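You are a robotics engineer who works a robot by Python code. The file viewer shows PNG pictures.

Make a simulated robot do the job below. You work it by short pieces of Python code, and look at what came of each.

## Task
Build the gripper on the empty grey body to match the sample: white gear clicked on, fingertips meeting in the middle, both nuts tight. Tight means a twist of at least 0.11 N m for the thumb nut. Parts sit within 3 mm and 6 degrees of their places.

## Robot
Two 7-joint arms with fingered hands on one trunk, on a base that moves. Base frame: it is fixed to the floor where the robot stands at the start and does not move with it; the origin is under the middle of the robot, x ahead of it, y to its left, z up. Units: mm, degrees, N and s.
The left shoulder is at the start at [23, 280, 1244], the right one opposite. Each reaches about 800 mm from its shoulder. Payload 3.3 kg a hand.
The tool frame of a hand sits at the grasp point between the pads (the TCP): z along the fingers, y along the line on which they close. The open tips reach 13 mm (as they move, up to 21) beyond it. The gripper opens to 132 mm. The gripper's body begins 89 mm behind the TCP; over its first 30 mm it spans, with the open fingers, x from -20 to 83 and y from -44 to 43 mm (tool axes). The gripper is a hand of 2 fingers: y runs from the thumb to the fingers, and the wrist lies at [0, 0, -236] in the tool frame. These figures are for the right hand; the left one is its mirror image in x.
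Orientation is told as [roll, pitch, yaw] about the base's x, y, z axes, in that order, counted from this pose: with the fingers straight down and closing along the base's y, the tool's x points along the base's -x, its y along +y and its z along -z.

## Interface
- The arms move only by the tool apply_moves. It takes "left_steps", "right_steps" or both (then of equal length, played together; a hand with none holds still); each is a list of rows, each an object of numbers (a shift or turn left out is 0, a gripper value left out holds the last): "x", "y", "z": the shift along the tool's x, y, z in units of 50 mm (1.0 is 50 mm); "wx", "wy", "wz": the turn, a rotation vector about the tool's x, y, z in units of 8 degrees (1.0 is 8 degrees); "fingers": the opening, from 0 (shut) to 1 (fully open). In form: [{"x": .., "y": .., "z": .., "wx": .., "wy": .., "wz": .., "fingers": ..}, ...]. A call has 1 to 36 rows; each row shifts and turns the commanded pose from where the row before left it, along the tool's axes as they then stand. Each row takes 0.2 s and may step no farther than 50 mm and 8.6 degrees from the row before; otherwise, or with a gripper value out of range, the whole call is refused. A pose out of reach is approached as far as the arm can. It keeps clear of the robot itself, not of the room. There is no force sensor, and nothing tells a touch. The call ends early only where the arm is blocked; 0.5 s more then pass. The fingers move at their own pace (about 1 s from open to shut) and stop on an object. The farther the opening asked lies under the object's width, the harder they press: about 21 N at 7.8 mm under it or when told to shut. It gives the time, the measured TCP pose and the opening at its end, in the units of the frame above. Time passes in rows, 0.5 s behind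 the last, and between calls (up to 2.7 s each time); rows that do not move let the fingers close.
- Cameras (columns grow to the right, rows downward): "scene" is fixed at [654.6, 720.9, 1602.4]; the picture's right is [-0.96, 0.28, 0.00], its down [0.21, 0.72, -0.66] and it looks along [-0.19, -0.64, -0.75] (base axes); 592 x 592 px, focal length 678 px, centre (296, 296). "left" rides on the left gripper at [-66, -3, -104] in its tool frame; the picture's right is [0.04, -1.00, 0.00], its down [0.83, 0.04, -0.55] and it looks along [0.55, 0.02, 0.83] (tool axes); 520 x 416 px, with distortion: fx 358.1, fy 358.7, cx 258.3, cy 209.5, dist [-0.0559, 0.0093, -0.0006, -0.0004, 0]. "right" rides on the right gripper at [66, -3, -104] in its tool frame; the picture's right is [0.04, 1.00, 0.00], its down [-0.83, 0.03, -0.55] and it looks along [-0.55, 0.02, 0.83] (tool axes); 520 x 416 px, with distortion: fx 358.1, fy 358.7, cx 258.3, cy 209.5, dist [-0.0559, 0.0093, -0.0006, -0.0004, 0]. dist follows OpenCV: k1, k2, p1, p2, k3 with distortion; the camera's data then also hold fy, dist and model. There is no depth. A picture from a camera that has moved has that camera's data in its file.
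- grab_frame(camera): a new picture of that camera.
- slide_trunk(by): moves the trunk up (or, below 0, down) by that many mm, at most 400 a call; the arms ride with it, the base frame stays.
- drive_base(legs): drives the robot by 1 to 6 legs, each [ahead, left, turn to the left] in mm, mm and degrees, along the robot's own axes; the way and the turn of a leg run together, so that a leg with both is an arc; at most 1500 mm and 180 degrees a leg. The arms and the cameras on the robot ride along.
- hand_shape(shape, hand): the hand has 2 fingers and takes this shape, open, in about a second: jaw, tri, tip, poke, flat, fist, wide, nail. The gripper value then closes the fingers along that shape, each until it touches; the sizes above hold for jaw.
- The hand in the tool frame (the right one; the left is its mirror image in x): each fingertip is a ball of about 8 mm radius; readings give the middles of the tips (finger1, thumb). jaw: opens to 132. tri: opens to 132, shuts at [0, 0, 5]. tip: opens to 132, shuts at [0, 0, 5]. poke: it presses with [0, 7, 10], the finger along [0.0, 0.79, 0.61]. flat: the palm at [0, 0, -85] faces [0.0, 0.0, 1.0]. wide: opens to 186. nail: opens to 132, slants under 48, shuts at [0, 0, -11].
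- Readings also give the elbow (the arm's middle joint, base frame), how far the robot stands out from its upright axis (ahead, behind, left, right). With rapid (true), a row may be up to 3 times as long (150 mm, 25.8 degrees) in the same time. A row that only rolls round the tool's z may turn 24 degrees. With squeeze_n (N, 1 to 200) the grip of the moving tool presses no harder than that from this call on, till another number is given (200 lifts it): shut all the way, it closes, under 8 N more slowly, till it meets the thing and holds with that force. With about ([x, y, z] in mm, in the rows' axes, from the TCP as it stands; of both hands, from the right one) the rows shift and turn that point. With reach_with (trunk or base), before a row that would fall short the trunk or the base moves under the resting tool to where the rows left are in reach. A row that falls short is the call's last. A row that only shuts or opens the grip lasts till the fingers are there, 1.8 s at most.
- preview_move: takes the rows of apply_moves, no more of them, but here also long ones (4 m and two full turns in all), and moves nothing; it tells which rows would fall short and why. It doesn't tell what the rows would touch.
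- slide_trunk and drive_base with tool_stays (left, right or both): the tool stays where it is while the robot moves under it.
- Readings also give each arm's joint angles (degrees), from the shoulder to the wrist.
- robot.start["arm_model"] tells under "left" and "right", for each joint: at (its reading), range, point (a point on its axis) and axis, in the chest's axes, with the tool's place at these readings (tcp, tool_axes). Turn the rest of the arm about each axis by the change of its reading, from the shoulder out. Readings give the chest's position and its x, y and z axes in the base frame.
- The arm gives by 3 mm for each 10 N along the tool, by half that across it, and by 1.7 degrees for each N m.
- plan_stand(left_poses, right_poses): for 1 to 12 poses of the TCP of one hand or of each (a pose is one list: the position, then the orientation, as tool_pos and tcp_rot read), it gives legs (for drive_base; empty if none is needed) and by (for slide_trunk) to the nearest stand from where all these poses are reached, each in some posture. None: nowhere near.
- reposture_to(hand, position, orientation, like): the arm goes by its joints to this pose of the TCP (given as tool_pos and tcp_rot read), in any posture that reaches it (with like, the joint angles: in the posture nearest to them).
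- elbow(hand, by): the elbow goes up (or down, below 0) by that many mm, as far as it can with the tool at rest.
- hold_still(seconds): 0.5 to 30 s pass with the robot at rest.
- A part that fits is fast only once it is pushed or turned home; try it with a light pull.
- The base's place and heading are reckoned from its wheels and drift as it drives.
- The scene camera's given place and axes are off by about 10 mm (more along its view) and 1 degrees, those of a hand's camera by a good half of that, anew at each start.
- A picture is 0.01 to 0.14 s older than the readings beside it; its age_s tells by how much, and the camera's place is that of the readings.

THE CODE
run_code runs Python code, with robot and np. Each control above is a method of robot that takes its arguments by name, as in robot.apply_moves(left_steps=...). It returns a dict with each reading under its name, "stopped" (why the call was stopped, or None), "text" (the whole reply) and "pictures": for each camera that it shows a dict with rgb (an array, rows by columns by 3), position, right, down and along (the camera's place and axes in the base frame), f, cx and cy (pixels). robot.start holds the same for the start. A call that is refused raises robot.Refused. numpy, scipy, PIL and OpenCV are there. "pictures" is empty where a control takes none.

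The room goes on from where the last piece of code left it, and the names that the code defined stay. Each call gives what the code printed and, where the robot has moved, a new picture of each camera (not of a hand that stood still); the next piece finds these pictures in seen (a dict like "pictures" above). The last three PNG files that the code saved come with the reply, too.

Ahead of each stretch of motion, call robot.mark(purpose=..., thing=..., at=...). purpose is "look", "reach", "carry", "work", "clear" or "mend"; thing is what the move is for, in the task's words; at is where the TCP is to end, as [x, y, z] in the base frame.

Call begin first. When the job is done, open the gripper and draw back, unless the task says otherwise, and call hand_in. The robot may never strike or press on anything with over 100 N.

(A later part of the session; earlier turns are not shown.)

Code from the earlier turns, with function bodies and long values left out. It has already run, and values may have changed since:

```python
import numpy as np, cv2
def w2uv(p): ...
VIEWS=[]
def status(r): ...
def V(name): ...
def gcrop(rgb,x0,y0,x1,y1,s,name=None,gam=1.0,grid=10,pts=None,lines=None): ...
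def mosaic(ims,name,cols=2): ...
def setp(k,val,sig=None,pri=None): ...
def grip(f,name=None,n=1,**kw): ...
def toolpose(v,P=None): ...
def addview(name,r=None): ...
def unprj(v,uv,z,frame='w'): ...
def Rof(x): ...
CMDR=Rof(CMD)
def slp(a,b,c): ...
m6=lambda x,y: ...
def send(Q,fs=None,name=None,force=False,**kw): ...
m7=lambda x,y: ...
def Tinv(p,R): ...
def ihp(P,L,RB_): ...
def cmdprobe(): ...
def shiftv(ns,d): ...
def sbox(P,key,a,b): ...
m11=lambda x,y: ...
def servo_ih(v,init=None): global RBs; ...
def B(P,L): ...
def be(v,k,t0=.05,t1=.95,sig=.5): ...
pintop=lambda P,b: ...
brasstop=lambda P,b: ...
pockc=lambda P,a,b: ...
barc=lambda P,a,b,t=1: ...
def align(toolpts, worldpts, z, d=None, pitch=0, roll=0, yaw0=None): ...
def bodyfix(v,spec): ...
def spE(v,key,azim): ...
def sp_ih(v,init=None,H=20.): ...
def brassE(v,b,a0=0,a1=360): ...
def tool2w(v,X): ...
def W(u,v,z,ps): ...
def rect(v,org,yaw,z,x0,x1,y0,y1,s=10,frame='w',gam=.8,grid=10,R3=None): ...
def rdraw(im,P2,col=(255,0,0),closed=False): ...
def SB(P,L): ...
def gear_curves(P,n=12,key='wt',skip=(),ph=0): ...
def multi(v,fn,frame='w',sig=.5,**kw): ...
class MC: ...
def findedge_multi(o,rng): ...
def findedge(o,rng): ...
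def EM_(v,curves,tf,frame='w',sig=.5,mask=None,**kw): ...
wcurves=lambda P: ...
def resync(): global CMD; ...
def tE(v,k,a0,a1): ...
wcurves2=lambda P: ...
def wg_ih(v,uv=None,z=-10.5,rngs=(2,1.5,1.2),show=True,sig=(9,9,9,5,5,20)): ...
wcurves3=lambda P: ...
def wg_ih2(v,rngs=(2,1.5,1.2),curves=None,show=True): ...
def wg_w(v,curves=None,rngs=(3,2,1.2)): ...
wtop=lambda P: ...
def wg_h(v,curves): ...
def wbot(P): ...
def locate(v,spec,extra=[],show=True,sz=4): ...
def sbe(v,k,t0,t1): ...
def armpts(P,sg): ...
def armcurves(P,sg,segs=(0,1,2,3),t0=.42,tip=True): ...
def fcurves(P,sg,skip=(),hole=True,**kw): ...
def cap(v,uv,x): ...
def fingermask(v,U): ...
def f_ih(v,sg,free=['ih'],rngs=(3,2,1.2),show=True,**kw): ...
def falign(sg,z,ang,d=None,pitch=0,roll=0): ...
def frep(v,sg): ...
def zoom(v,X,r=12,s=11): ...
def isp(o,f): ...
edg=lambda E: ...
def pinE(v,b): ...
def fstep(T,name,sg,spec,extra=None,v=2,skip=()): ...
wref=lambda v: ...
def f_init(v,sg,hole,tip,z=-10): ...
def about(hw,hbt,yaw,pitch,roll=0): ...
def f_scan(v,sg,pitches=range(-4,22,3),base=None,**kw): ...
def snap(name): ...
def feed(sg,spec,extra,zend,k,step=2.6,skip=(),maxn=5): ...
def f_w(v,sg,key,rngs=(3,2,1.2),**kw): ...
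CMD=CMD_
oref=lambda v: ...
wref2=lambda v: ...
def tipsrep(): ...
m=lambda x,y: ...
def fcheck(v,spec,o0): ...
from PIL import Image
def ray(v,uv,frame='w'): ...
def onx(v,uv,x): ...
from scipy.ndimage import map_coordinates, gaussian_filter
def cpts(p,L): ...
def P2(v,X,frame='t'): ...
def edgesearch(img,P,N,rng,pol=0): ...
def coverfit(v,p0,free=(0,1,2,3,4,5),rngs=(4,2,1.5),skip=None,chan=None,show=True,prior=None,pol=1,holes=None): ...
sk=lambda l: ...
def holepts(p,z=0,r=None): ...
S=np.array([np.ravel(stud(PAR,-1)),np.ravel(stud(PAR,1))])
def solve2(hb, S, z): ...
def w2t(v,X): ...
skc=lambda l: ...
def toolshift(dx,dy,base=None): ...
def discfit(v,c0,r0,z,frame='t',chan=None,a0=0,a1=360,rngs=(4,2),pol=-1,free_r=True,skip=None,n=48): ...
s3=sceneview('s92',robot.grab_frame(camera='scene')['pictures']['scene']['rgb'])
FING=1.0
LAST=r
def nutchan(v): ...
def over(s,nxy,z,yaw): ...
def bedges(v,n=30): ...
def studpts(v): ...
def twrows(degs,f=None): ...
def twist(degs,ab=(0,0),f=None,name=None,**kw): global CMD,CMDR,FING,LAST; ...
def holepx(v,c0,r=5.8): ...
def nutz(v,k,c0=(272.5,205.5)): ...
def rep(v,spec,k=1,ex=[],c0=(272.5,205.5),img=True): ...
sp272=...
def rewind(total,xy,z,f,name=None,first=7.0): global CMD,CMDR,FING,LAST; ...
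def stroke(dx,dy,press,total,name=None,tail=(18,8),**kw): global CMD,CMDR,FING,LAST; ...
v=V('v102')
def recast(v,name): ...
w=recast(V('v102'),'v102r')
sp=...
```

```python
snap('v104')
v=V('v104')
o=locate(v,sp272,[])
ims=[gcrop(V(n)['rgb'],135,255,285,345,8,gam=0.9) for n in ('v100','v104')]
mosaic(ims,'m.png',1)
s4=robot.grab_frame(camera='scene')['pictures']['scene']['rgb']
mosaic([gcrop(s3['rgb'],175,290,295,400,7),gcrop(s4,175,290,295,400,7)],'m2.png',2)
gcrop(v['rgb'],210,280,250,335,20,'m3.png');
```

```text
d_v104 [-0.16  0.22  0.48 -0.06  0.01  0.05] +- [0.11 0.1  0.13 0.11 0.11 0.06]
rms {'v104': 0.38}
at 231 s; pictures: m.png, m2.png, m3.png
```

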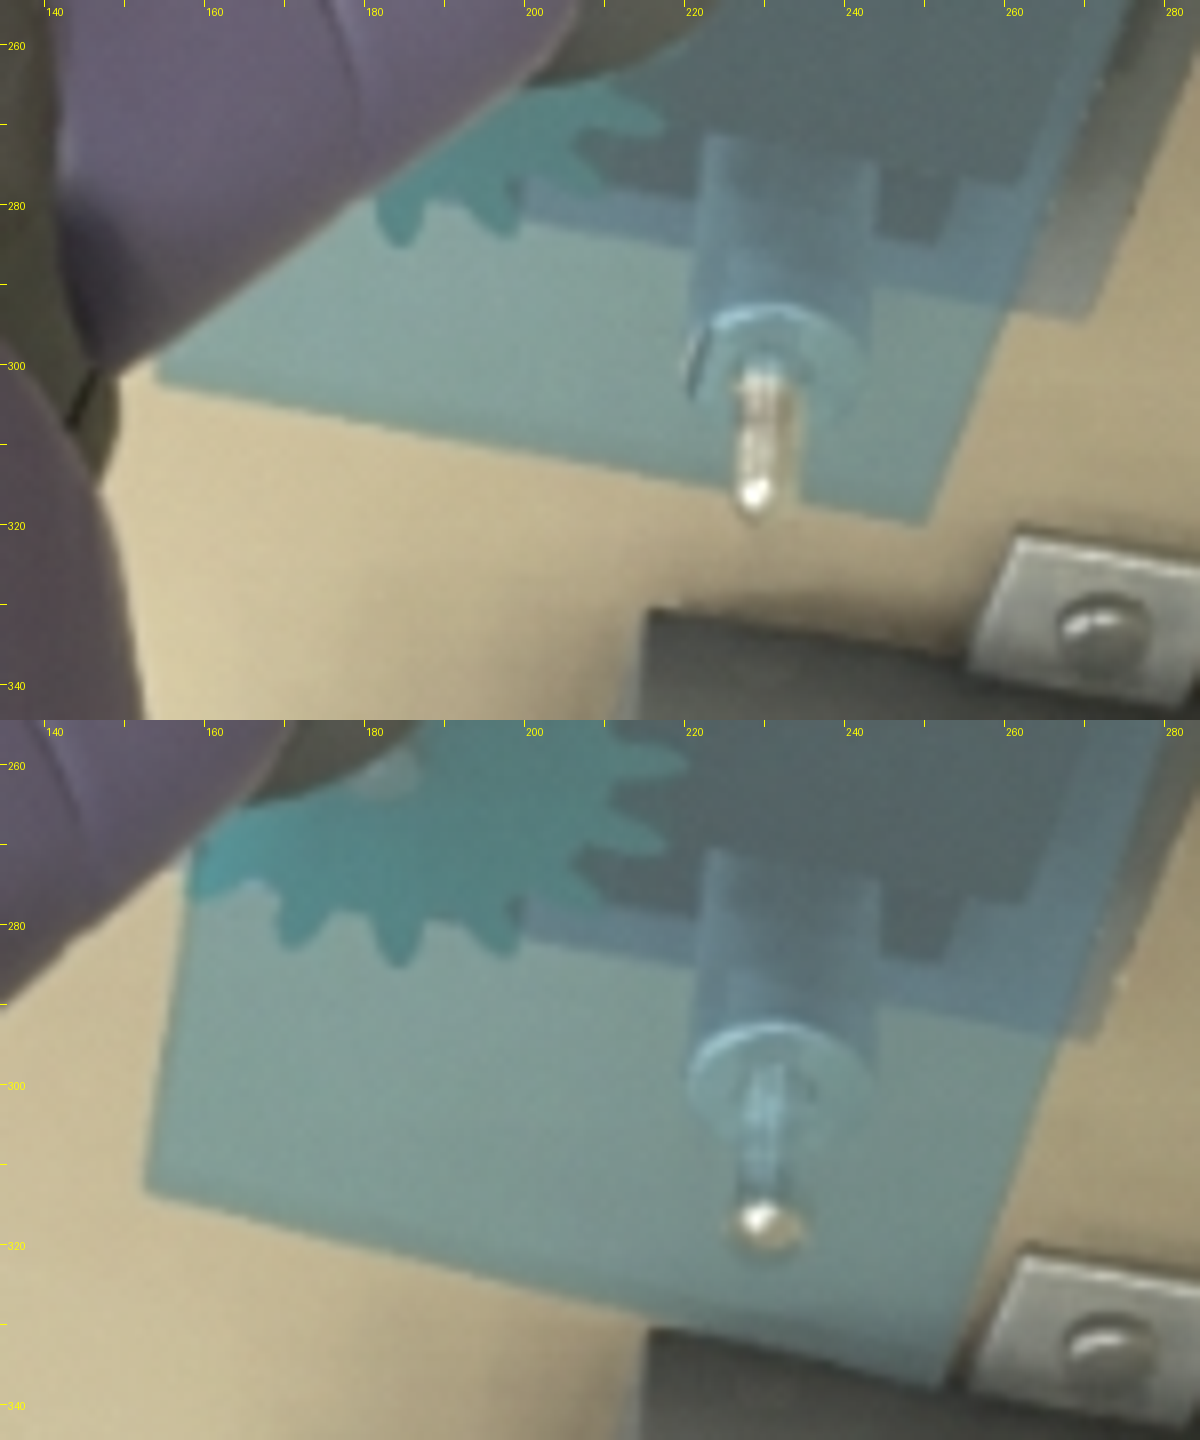

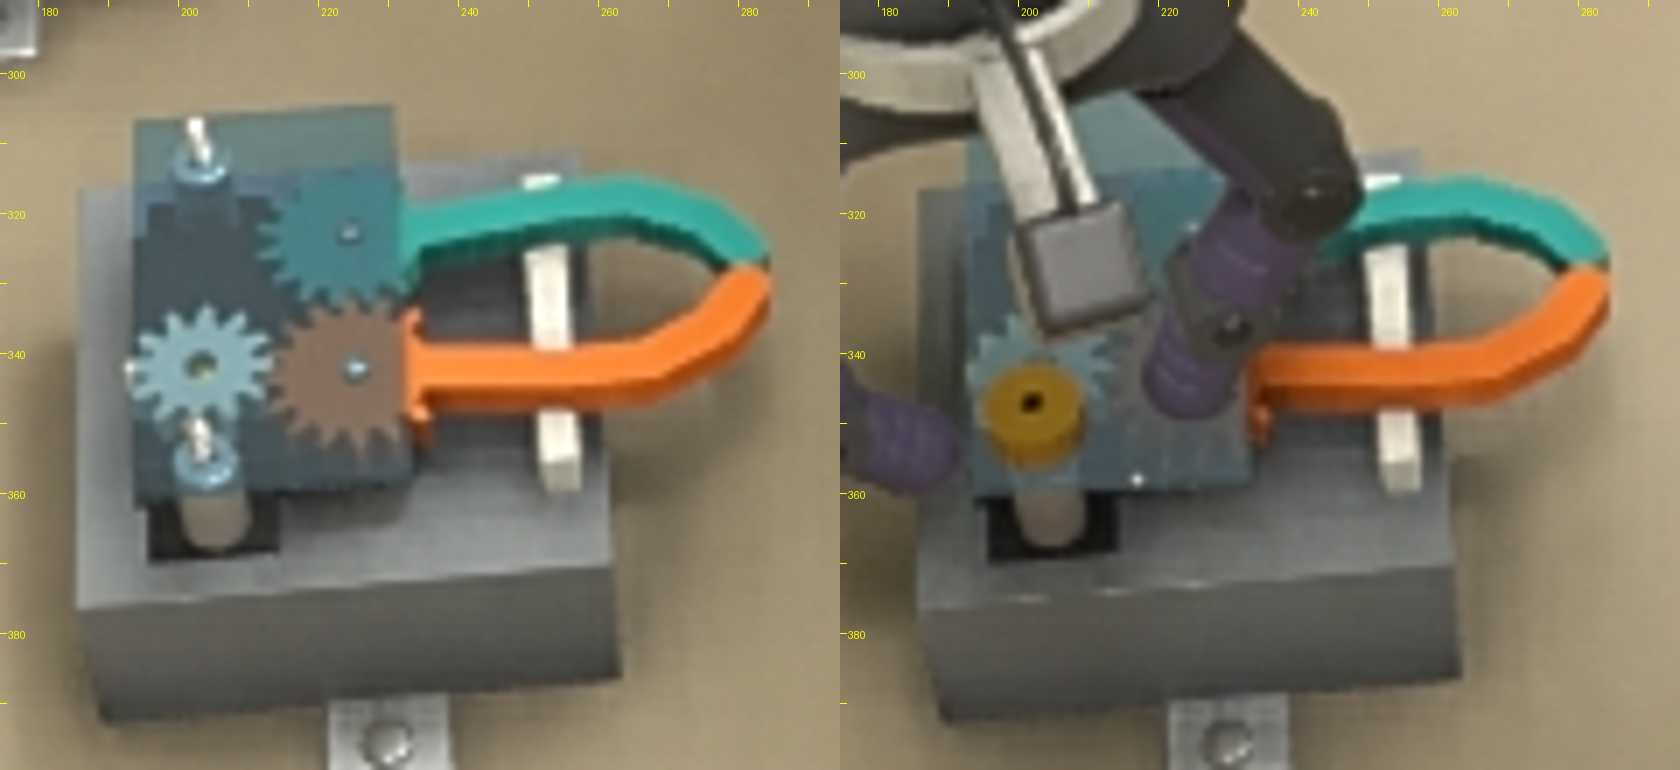

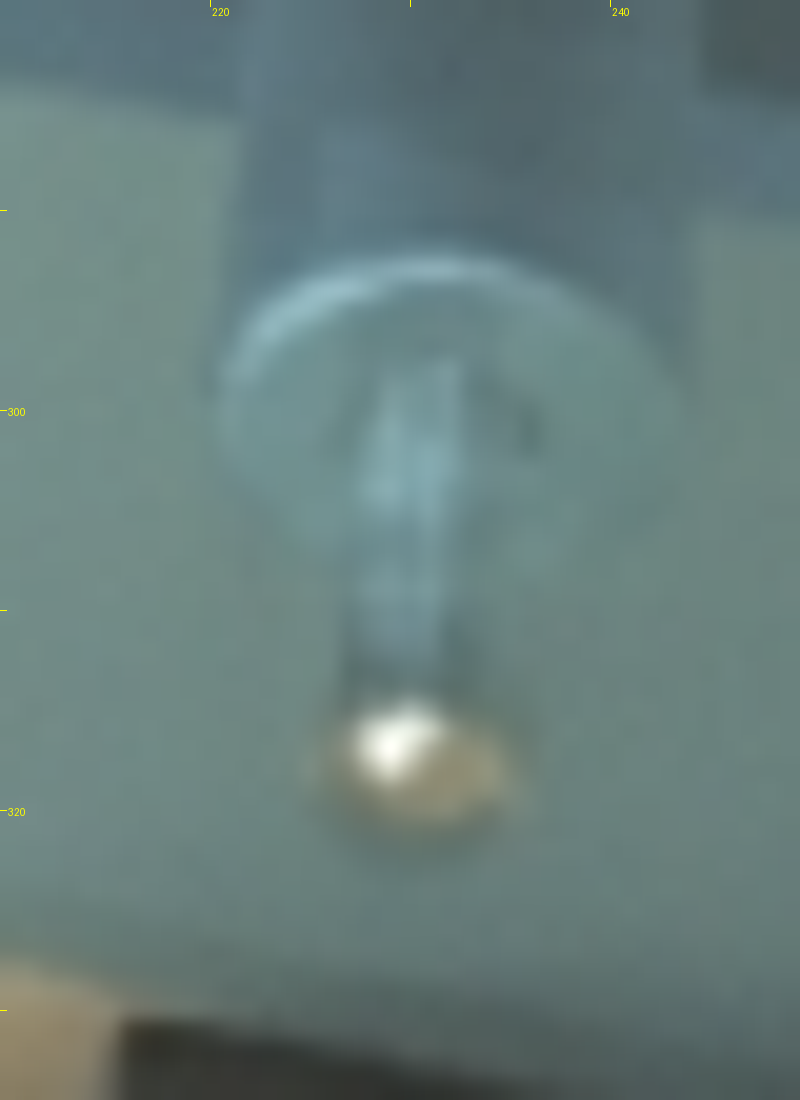

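```python
def rewind(total,xy,z,f,name=None,first=7.0,pre=None):
    global CMD,CMDR,LAST,FING
    c=np.array(CMD,float); q=np.array([xy[0],xy[1],z,c[3]+first,0,0])
    rows=[]
    if pre: rows.append(dict(z=-pre/50,fingers=f)); c[2]+=pre
    R0=Rof(c); d=R0.T@(q[:3]-c[:3])/50
    rest=total-first; n=int(np.ceil((rest-10)/24)); dg=[(rest-10)/n]*n+[10]
    rows+=[dict(x=d[0],y=d[1],z=d[2],wz=-first/8,fingers=f)]+[dict(wz=-g/8,fingers=f) for g in dg]
    r=robot.apply_moves(right_steps=rows)
    q[3]=c[3]+total; CMD=q; CMDR=Rof(CMD); LAST=r; FING=f
    if r['stopped']: print('STOPPED',r['stopped'],r['text'])
    status(r)
    if name: addview(name,r)
    return r
r=rewind(324,(629.9,205.4),940,0.215,'v105',pre=4)
v=V('v105'); Image.fromarray(v['rgb']).resize((1040,832),Image.LANCZOS).save('h.png')
```

```text
t 234.2 pos [631.2, 205.3, 940.2] rot [-0.2, -0.2, -124.0] cmd [629.9 205.4 940.  236.    0.    0. ] err [ 1.3 -0.1  0.2] w 28.7 tips [[0.1, 23.0, 5.4], [0.4, -23.1, 4.8]] q [106.1, 44.9, -126.5, 122.7, -62.8, -3.8, -156.8] chest [296.5, 479.9, 1297.2]
at 234 s; pictures: scene, right, h.png
```

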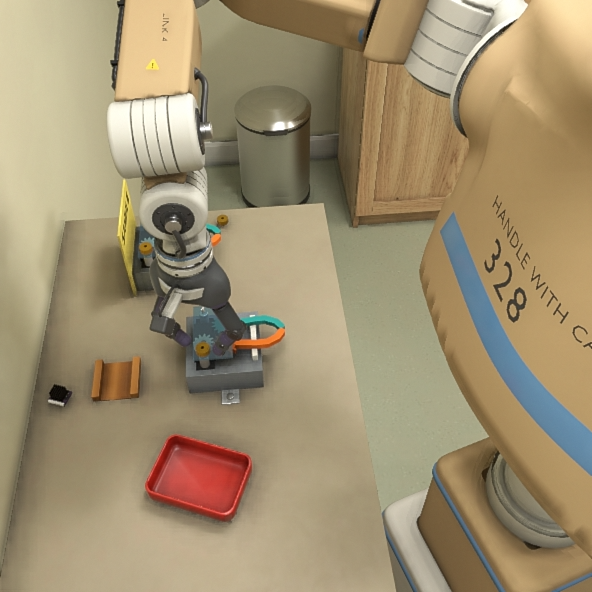

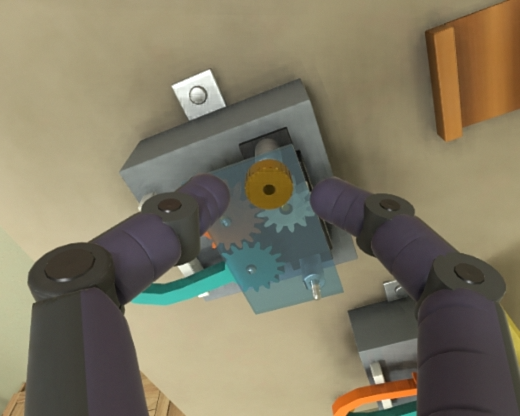

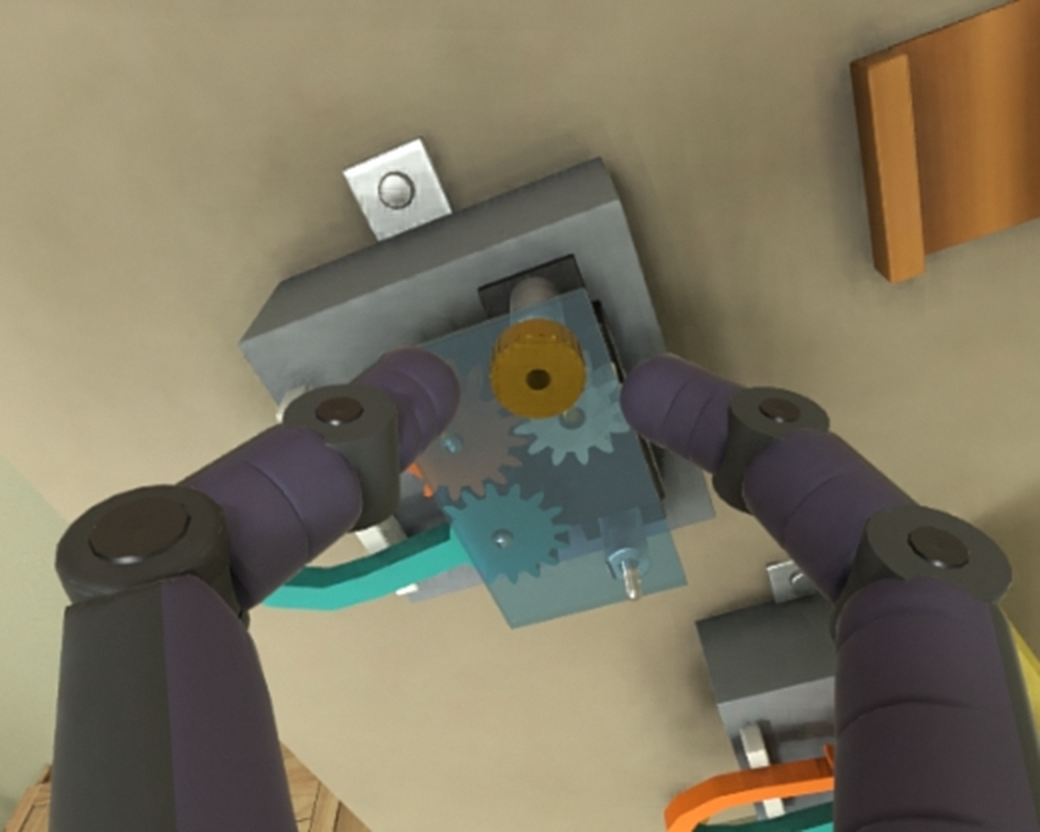

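```python
v=V('v105')
sp236=[('v+',0.03,0.97),('u+',0.58,0.97),('u+',0.02,0.12),('u-',0.85,0.97),('v-',0.03,0.15)]
rep(v,sp236,c0=(269,189.5))
print('cover corners',[np.round(w2uv(unprj(v,p,914.6)[:2]),1) for p in [(256.3,314.2),(343,292)]], [np.round(w2uv(unprj(V('v97'),p,914.6)[:2]),1) for p in [(267.5,315),(353.5,287.5)]])
```

```text
d_v105 [ 0.05 -0.11 -0.34 -0.04  0.02 -0.11] +- [0.13 0.13 0.23 0.09 0.11 0.07]
rms {'v105': 0.16}
v105 stud in tool [ 0.49 -0.22 18.05] hand z 939.66 nut top z 928.54 side px [-0.02 -0.  ] hole [268.68 189.29] [5.87 5.07]
cover corners [array([-35.6, -44.1]), array([ 12.6, -45. ])] [array([-36.4, -42.6]), array([ 12.1, -42.9])]
at 234 s; pictures: m.png
```

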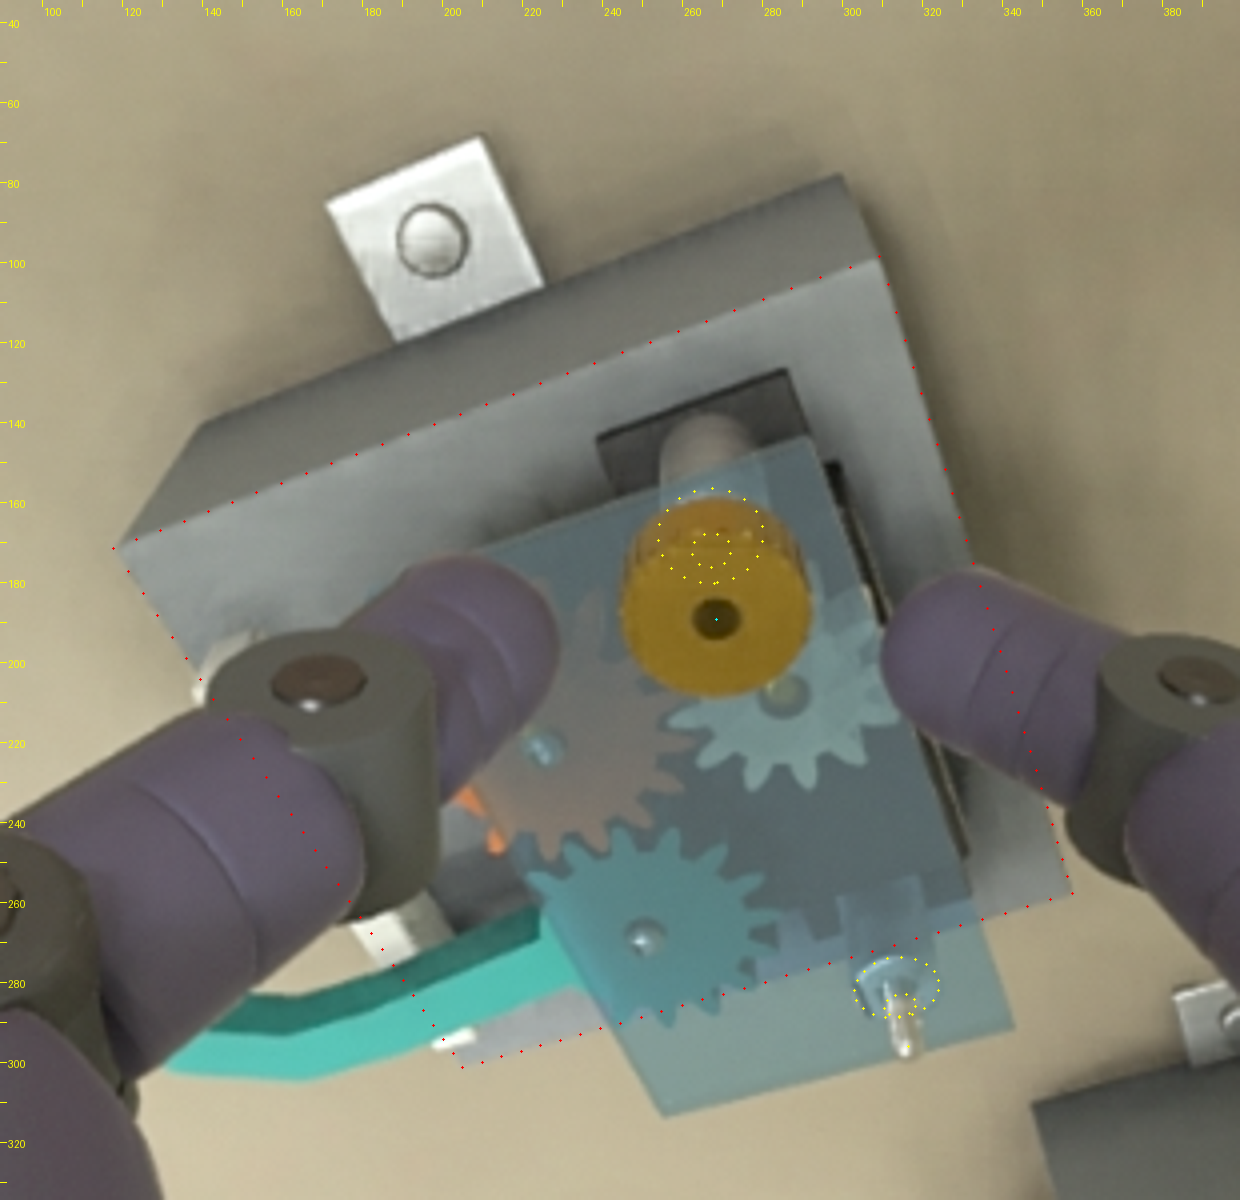

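```python
robot.mark(purpose='reach',thing='thumb nut',at=[float(S[1][0]),float(S[1][1]),913.8])
r=robot.hand_shape(shape='nail',hand='right'); FING=1.0; LAST=r
xy=toolshift(0.3,-0.1)
Q=np.array([[CMD[0],CMD[1],940,236,0,0]]+[[xy[0],xy[1],z,236,0,0] for z in (936,928,920,915.5,913.8)])
r=send(Q,[0.205]*len(Q),'v106')
v=V('v106'); Image.fromarray(v['rgb']).resize((1040,832),Image.LANCZOS).save('h.png')
```

```text
t 238.4 pos [629.6, 206.1, 914.2] rot [-0.3, -0.2, -124.0] cmd [629.98 205.7  913.8  236.     0.     0.  ] err [-0.38  0.4   0.4 ] w 27.5 tips [[0.9, 22.5, -10.4], [-1.2, -21.5, -10.4]] q [101.5, 44.0, -127.3, 120.0, -60.3, -7.1, -158.7] chest [296.5, 479.9, 1297.2]
at 238 s; pictures: scene, right, h.png
```

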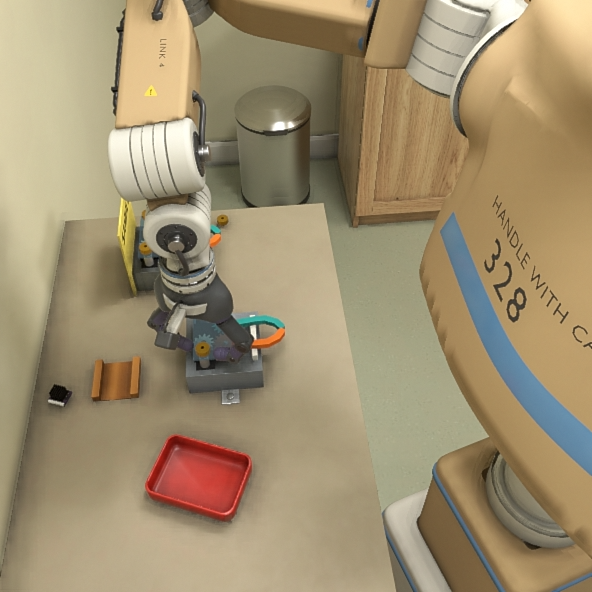

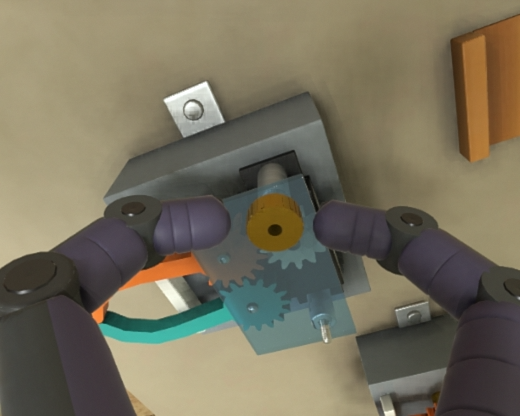

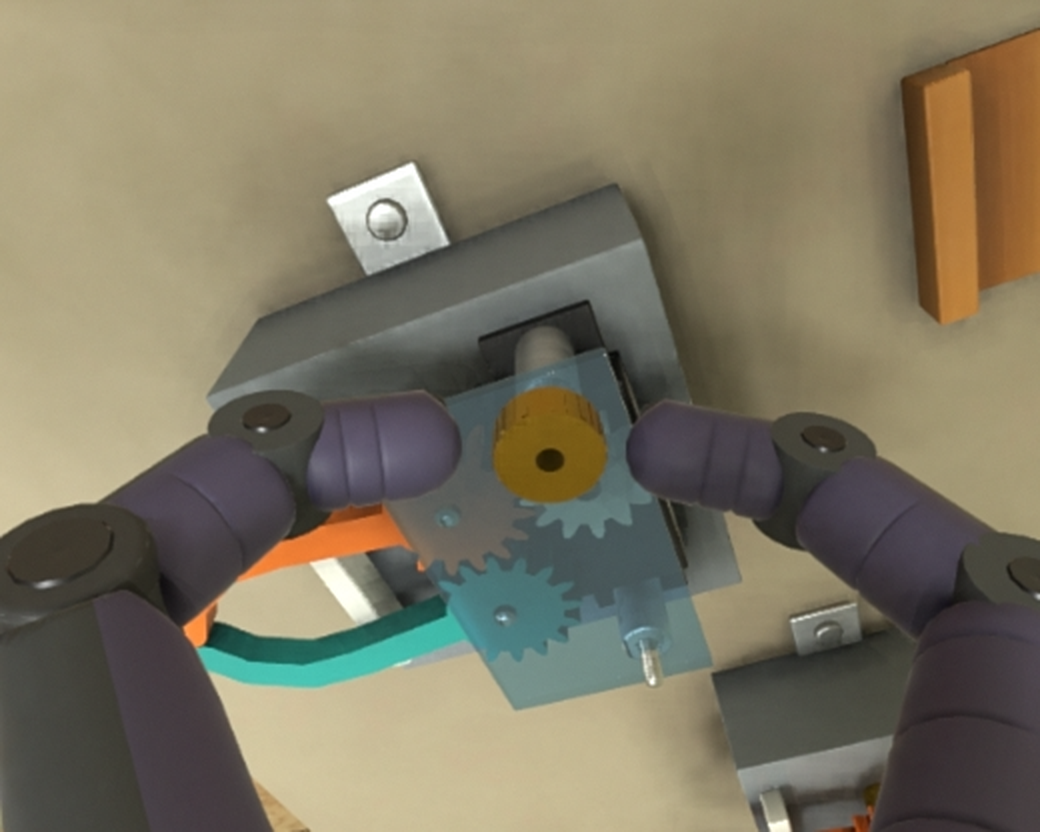

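```python
v=V('v106')
sp236=[('v+',0.03,0.97),('u+',0.62,0.97),('u+',0.02,0.22),('v-',0.03,0.12),('v-',0.85,0.95)]
rep(v,sp236,c0=(275,229.8))
def knurl(v,k,ztop,name=None):
    """brightness profile of the nut's side, against the body's azimuth"""
    cam=np.ravel(tool2w(v,np.array([[66.,-3,-104]]))); a0=np.degrees(np.arctan2(cam[1]-S[k][1],cam[0]-S[k][0]))
    A=np.arange(-75,75.01,0.5)+a0; Z=np.arange(0.5,8.01,0.25)
    X=np.array([[S[k][0]+8.9*np.cos(np.radians(a)),S[k][1]+8.9*np.sin(np.radians(a)),ztop-z] for z in Z for a in A])
    P=P2(v,X,'w'); im=v['rgb'].astype(float)
    g=np.stack([map_coordinates(im[...,c],[P[:,1],P[:,0]],order=3).reshape(len(Z),len(A)) for c in range(3)],-1)
    return A,g
A,g=knurl(v,1,928.5)
Image.fromarray(np.clip(g*1.5,0,255).astype(np.uint8)).resize((1204,248),Image.BICUBIC).save('m2.png')
pr=g[4:-6].mean(0).sum(1); pr=pr-gaussian_filter(pr,15)
for per in (10,12,12.857,15,18,20,22.5):
    c=(pr*np.exp(-2j*np.pi*A/per)).sum(); print(per,round(abs(c)/len(A),2))
```

```text
d_v106 [-0.78  0.11  0.39  0.04  0.17  0.04] +- [0.09 0.14 0.33 0.12 0.09 0.07]
rms {'v106': 0.23}
v106 stud in tool [ 0.45  0.67 -7.42] hand z 914.19 nut top z 928.56 side px [-0.21  0.03] hole [274.54 229.68] [6.91 5.69]
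10 0.22
12 0.6
12.857 1.68
15 3.95
18 2.44
20 2.52
22.5 0.71
at 238 s; pictures: m.png, m2.png
```

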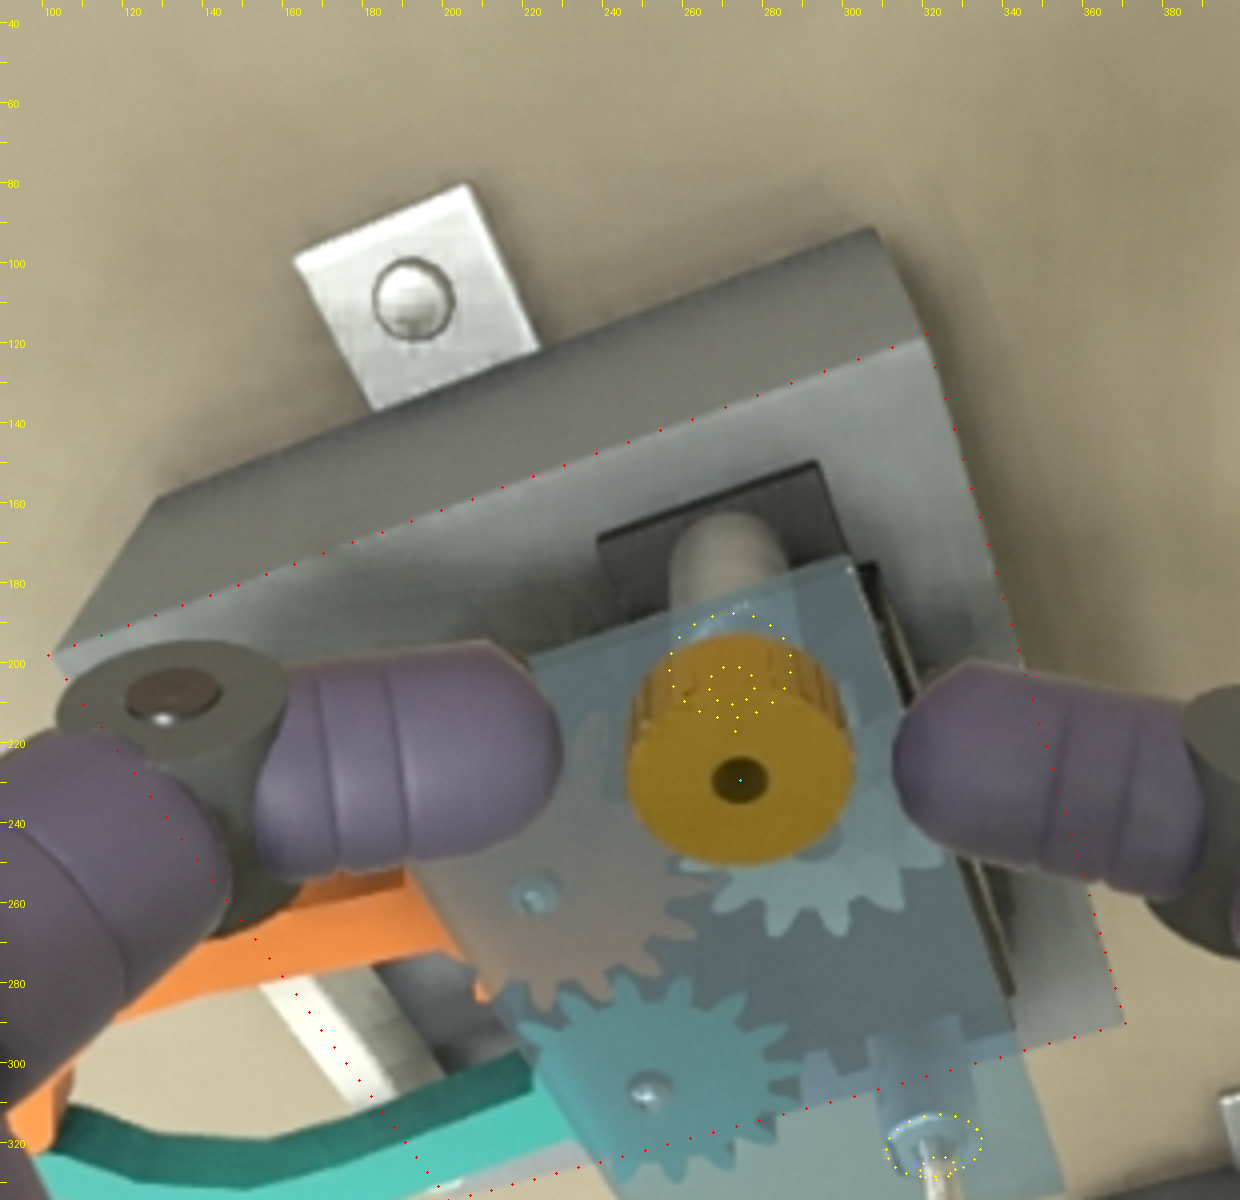

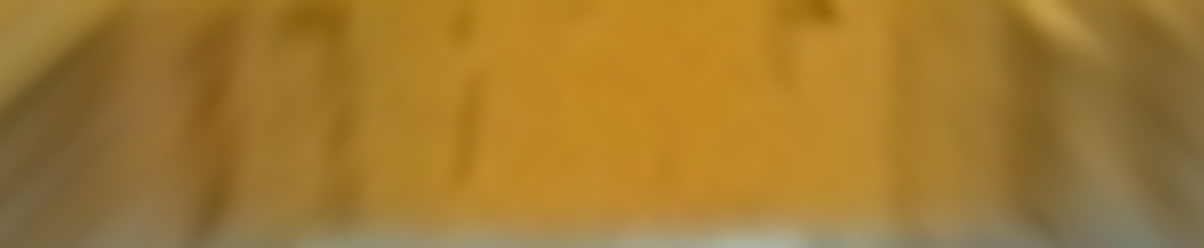

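```python
robot.mark(purpose='work',thing='thumb nut',at=[float(S[1][0]),float(S[1][1]),913.6])
r=stroke(0,0,0.2,324,'v107',squeeze_n=9)
v=V('v107'); Image.fromarray(v['rgb']).resize((1040,832),Image.LANCZOS).save('h.png')
sp272n=[('v+',0.03,0.97),('u+',0.85,0.97),('u+',0.03,0.4),('u-',0.85,0.97),('bar0',0.83,0.95),('bar1',0.83,0.95)]
rep(v,sp272n,c0=(274,229))
```

```text
t 243.0 pos [632.0, 205.4, 915.2] rot [-0.4, -0.3, -87.8] cmd [629.98 205.7  913.6  -88.     0.     0.  ] err [ 2.02 -0.3   1.6 ] w 11.6 tips [[0.5, 12.8, -11.2], [0.6, -14.3, -12.9]] q [88.4, 48.5, -107.7, 118.3, -73.8, -10.0, 162.3] chest [296.7, 479.1, 1298.6]
d_v107 [ 0.44 -0.64  0.51 -0.04  0.07  0.2 ] +- [0.09 0.08 0.12 0.11 0.11 0.07]
rms {'v107': 0.36}
v107 stud in tool [ 0.76 -0.37 -7.5 ] hand z 914.11 nut top z 928.2 side px [ 0.25 -0.02] hole [270.88 228.36] [7.03 5.54]
at 243 s; pictures: scene, right, h.png, m.png
```

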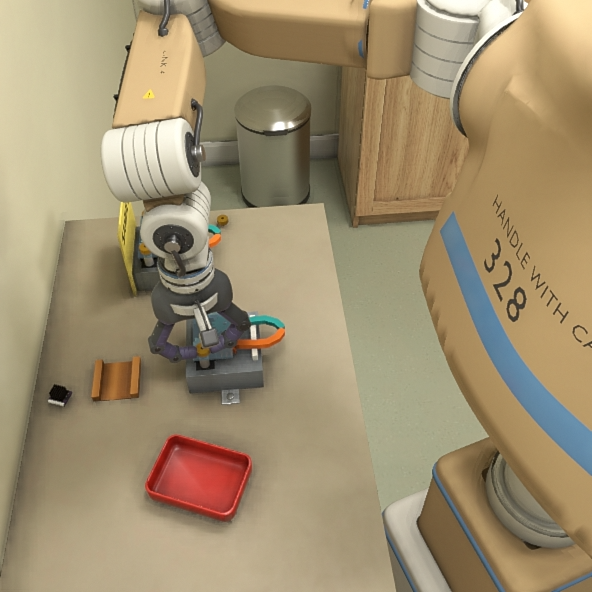

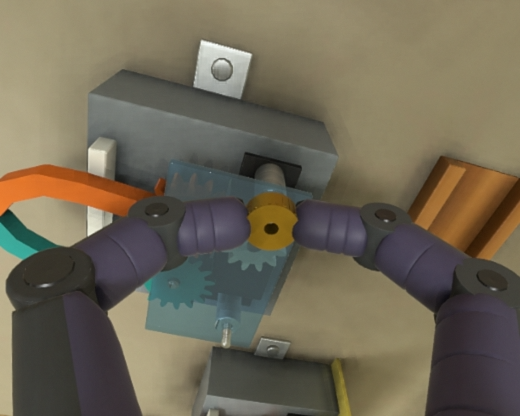

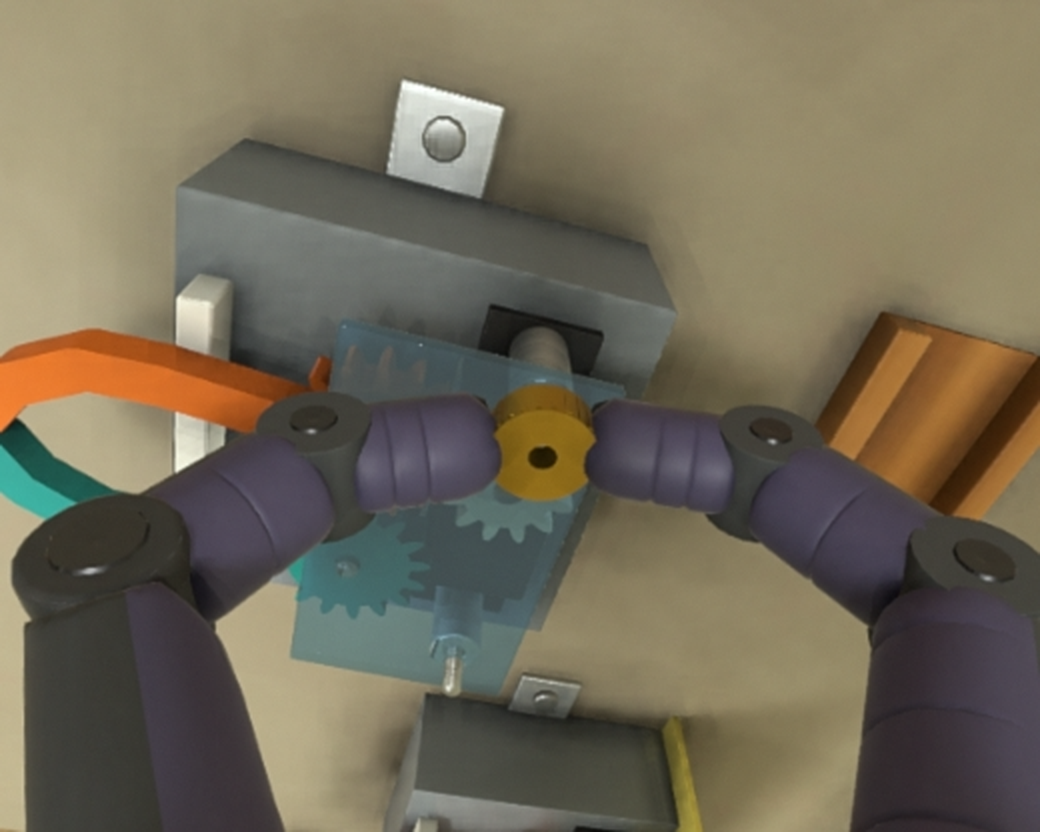

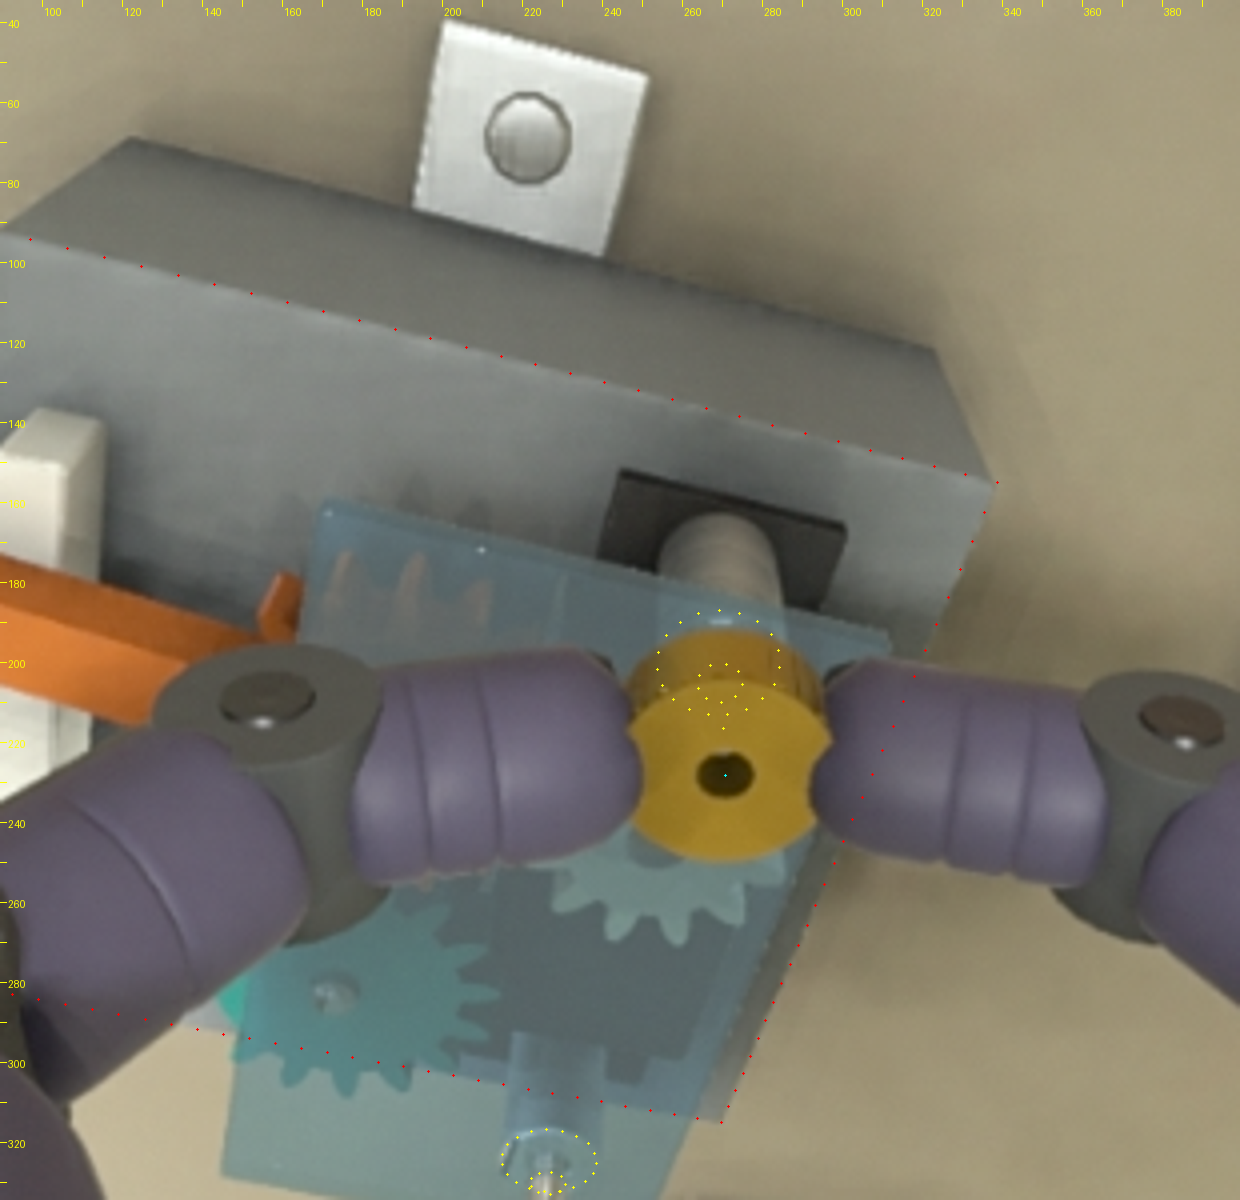

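```python
r=grip(0.2)
r=rewind(324,(630.1,205.6),912.9,0.2,'v108')
rep(V('v108'),sp236,c0=(274,231))
```

```text
t 244.1 pos [632.1, 205.5, 915.3] rot [-0.4, -0.1, -87.7] cmd [629.98 205.7  913.6  -88.     0.     0.  ] err [ 2.12 -0.2   1.7 ] w 26.4 tips [[-0.4, 22.3, -11.3], [0.1, -21.6, -11.1]] q [88.4, 48.5, -107.7, 118.3, -73.7, -10.0, 162.0] chest [296.4, 479.0, 1298.7]
t 247.8 pos [631.6, 205.2, 913.4] rot [0.1, -0.2, -123.9] cmd [630.1 205.6 912.9 236.    0.    0. ] err [ 1.5 -0.4  0.5] w 26.6 tips [[0.0, 21.1, -11.5], [0.1, -21.6, -11.1]] q [99.3, 44.8, -124.8, 119.4, -62.1, -8.1, -159.6] chest [296.9, 479.1, 1298.7]
d_v108 [ 0.43 -0.7   0.05  0.01  0.06  0.15] +- [0.08 0.14 0.32 0.12 0.09 0.06]
rms {'v108': 0.2}
v108 stud in tool [ 0.47 -0.92 -8.66] hand z 912.95 nut top z 928.06 side px [-0.77  0.06] hole [270.25 230.89] [7.03 5.6 ]
at 248 s; pictures: scene, right, m.png
```

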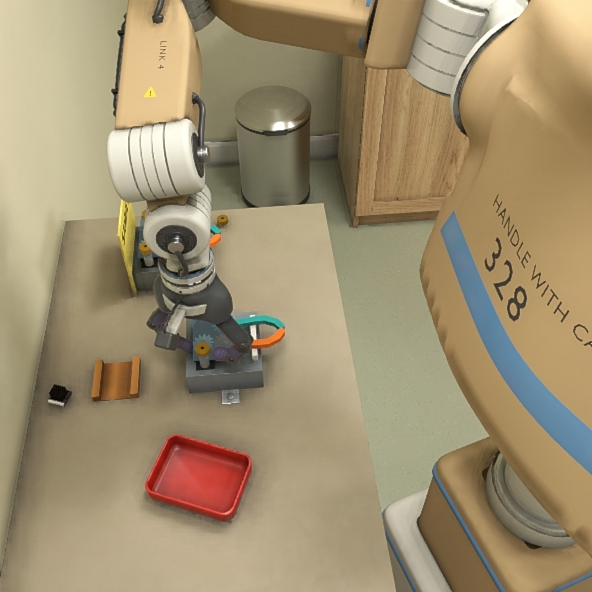

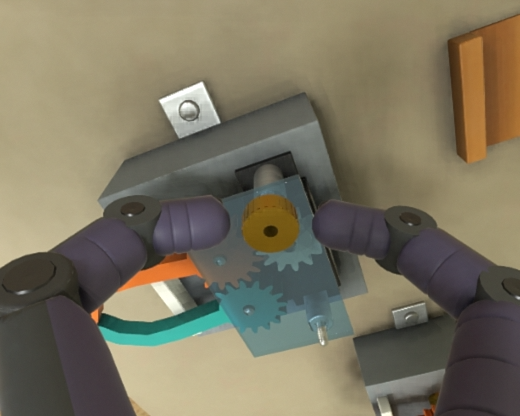

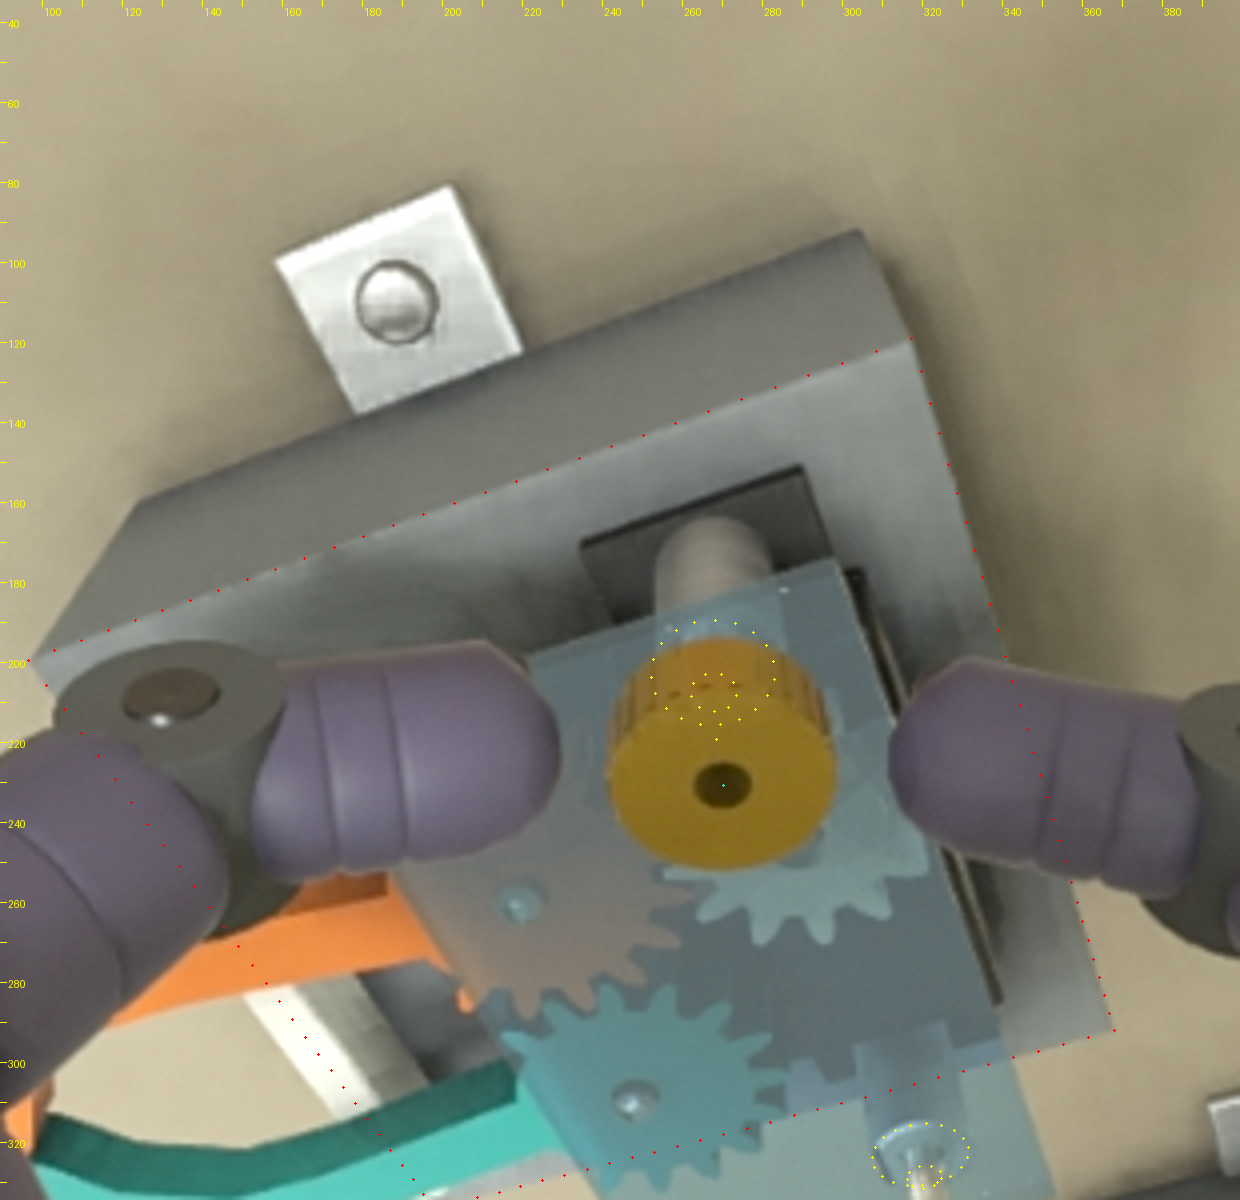

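```python
r=stroke(0,0,0.4,324,'v109',squeeze_n=9)
v=V('v109')
rep(v,sp272n,c0=(271,229))
mosaic([gcrop(V(n)['rgb'],235,180,305,260,10,gam=0.8) for n in ('v108','v109')],'m2.png',2)
```

```text
t 256.4 pos [631.2, 207.1, 913.8] rot [-0.3, -0.1, -87.9] cmd [630.1 205.6 912.5 -88.    0.    0. ] err [1.1 1.5 1.3] w 13.8 tips [[0.8, 14.7, -11.7], [0.0, -15.5, -12.2]] q [87.2, 48.6, -106.8, 118.0, -74.0, -10.7, 162.0] chest [297.3, 479.9, 1299.7]
d_v109 [ 0.4   0.39  0.64 -0.06  0.06  0.24] +- [0.09 0.08 0.11 0.11 0.11 0.07]
rms {'v109': 0.25}
v109 stud in tool [-0.17 -0.48 -8.47] hand z 913.14 nut top z 935.98 side px [      0.82 -274098.53] hole [   270.97 274346.73] [  1965.06 274117.38]
at 256 s; pictures: scene, right, m.png, m2.png
```

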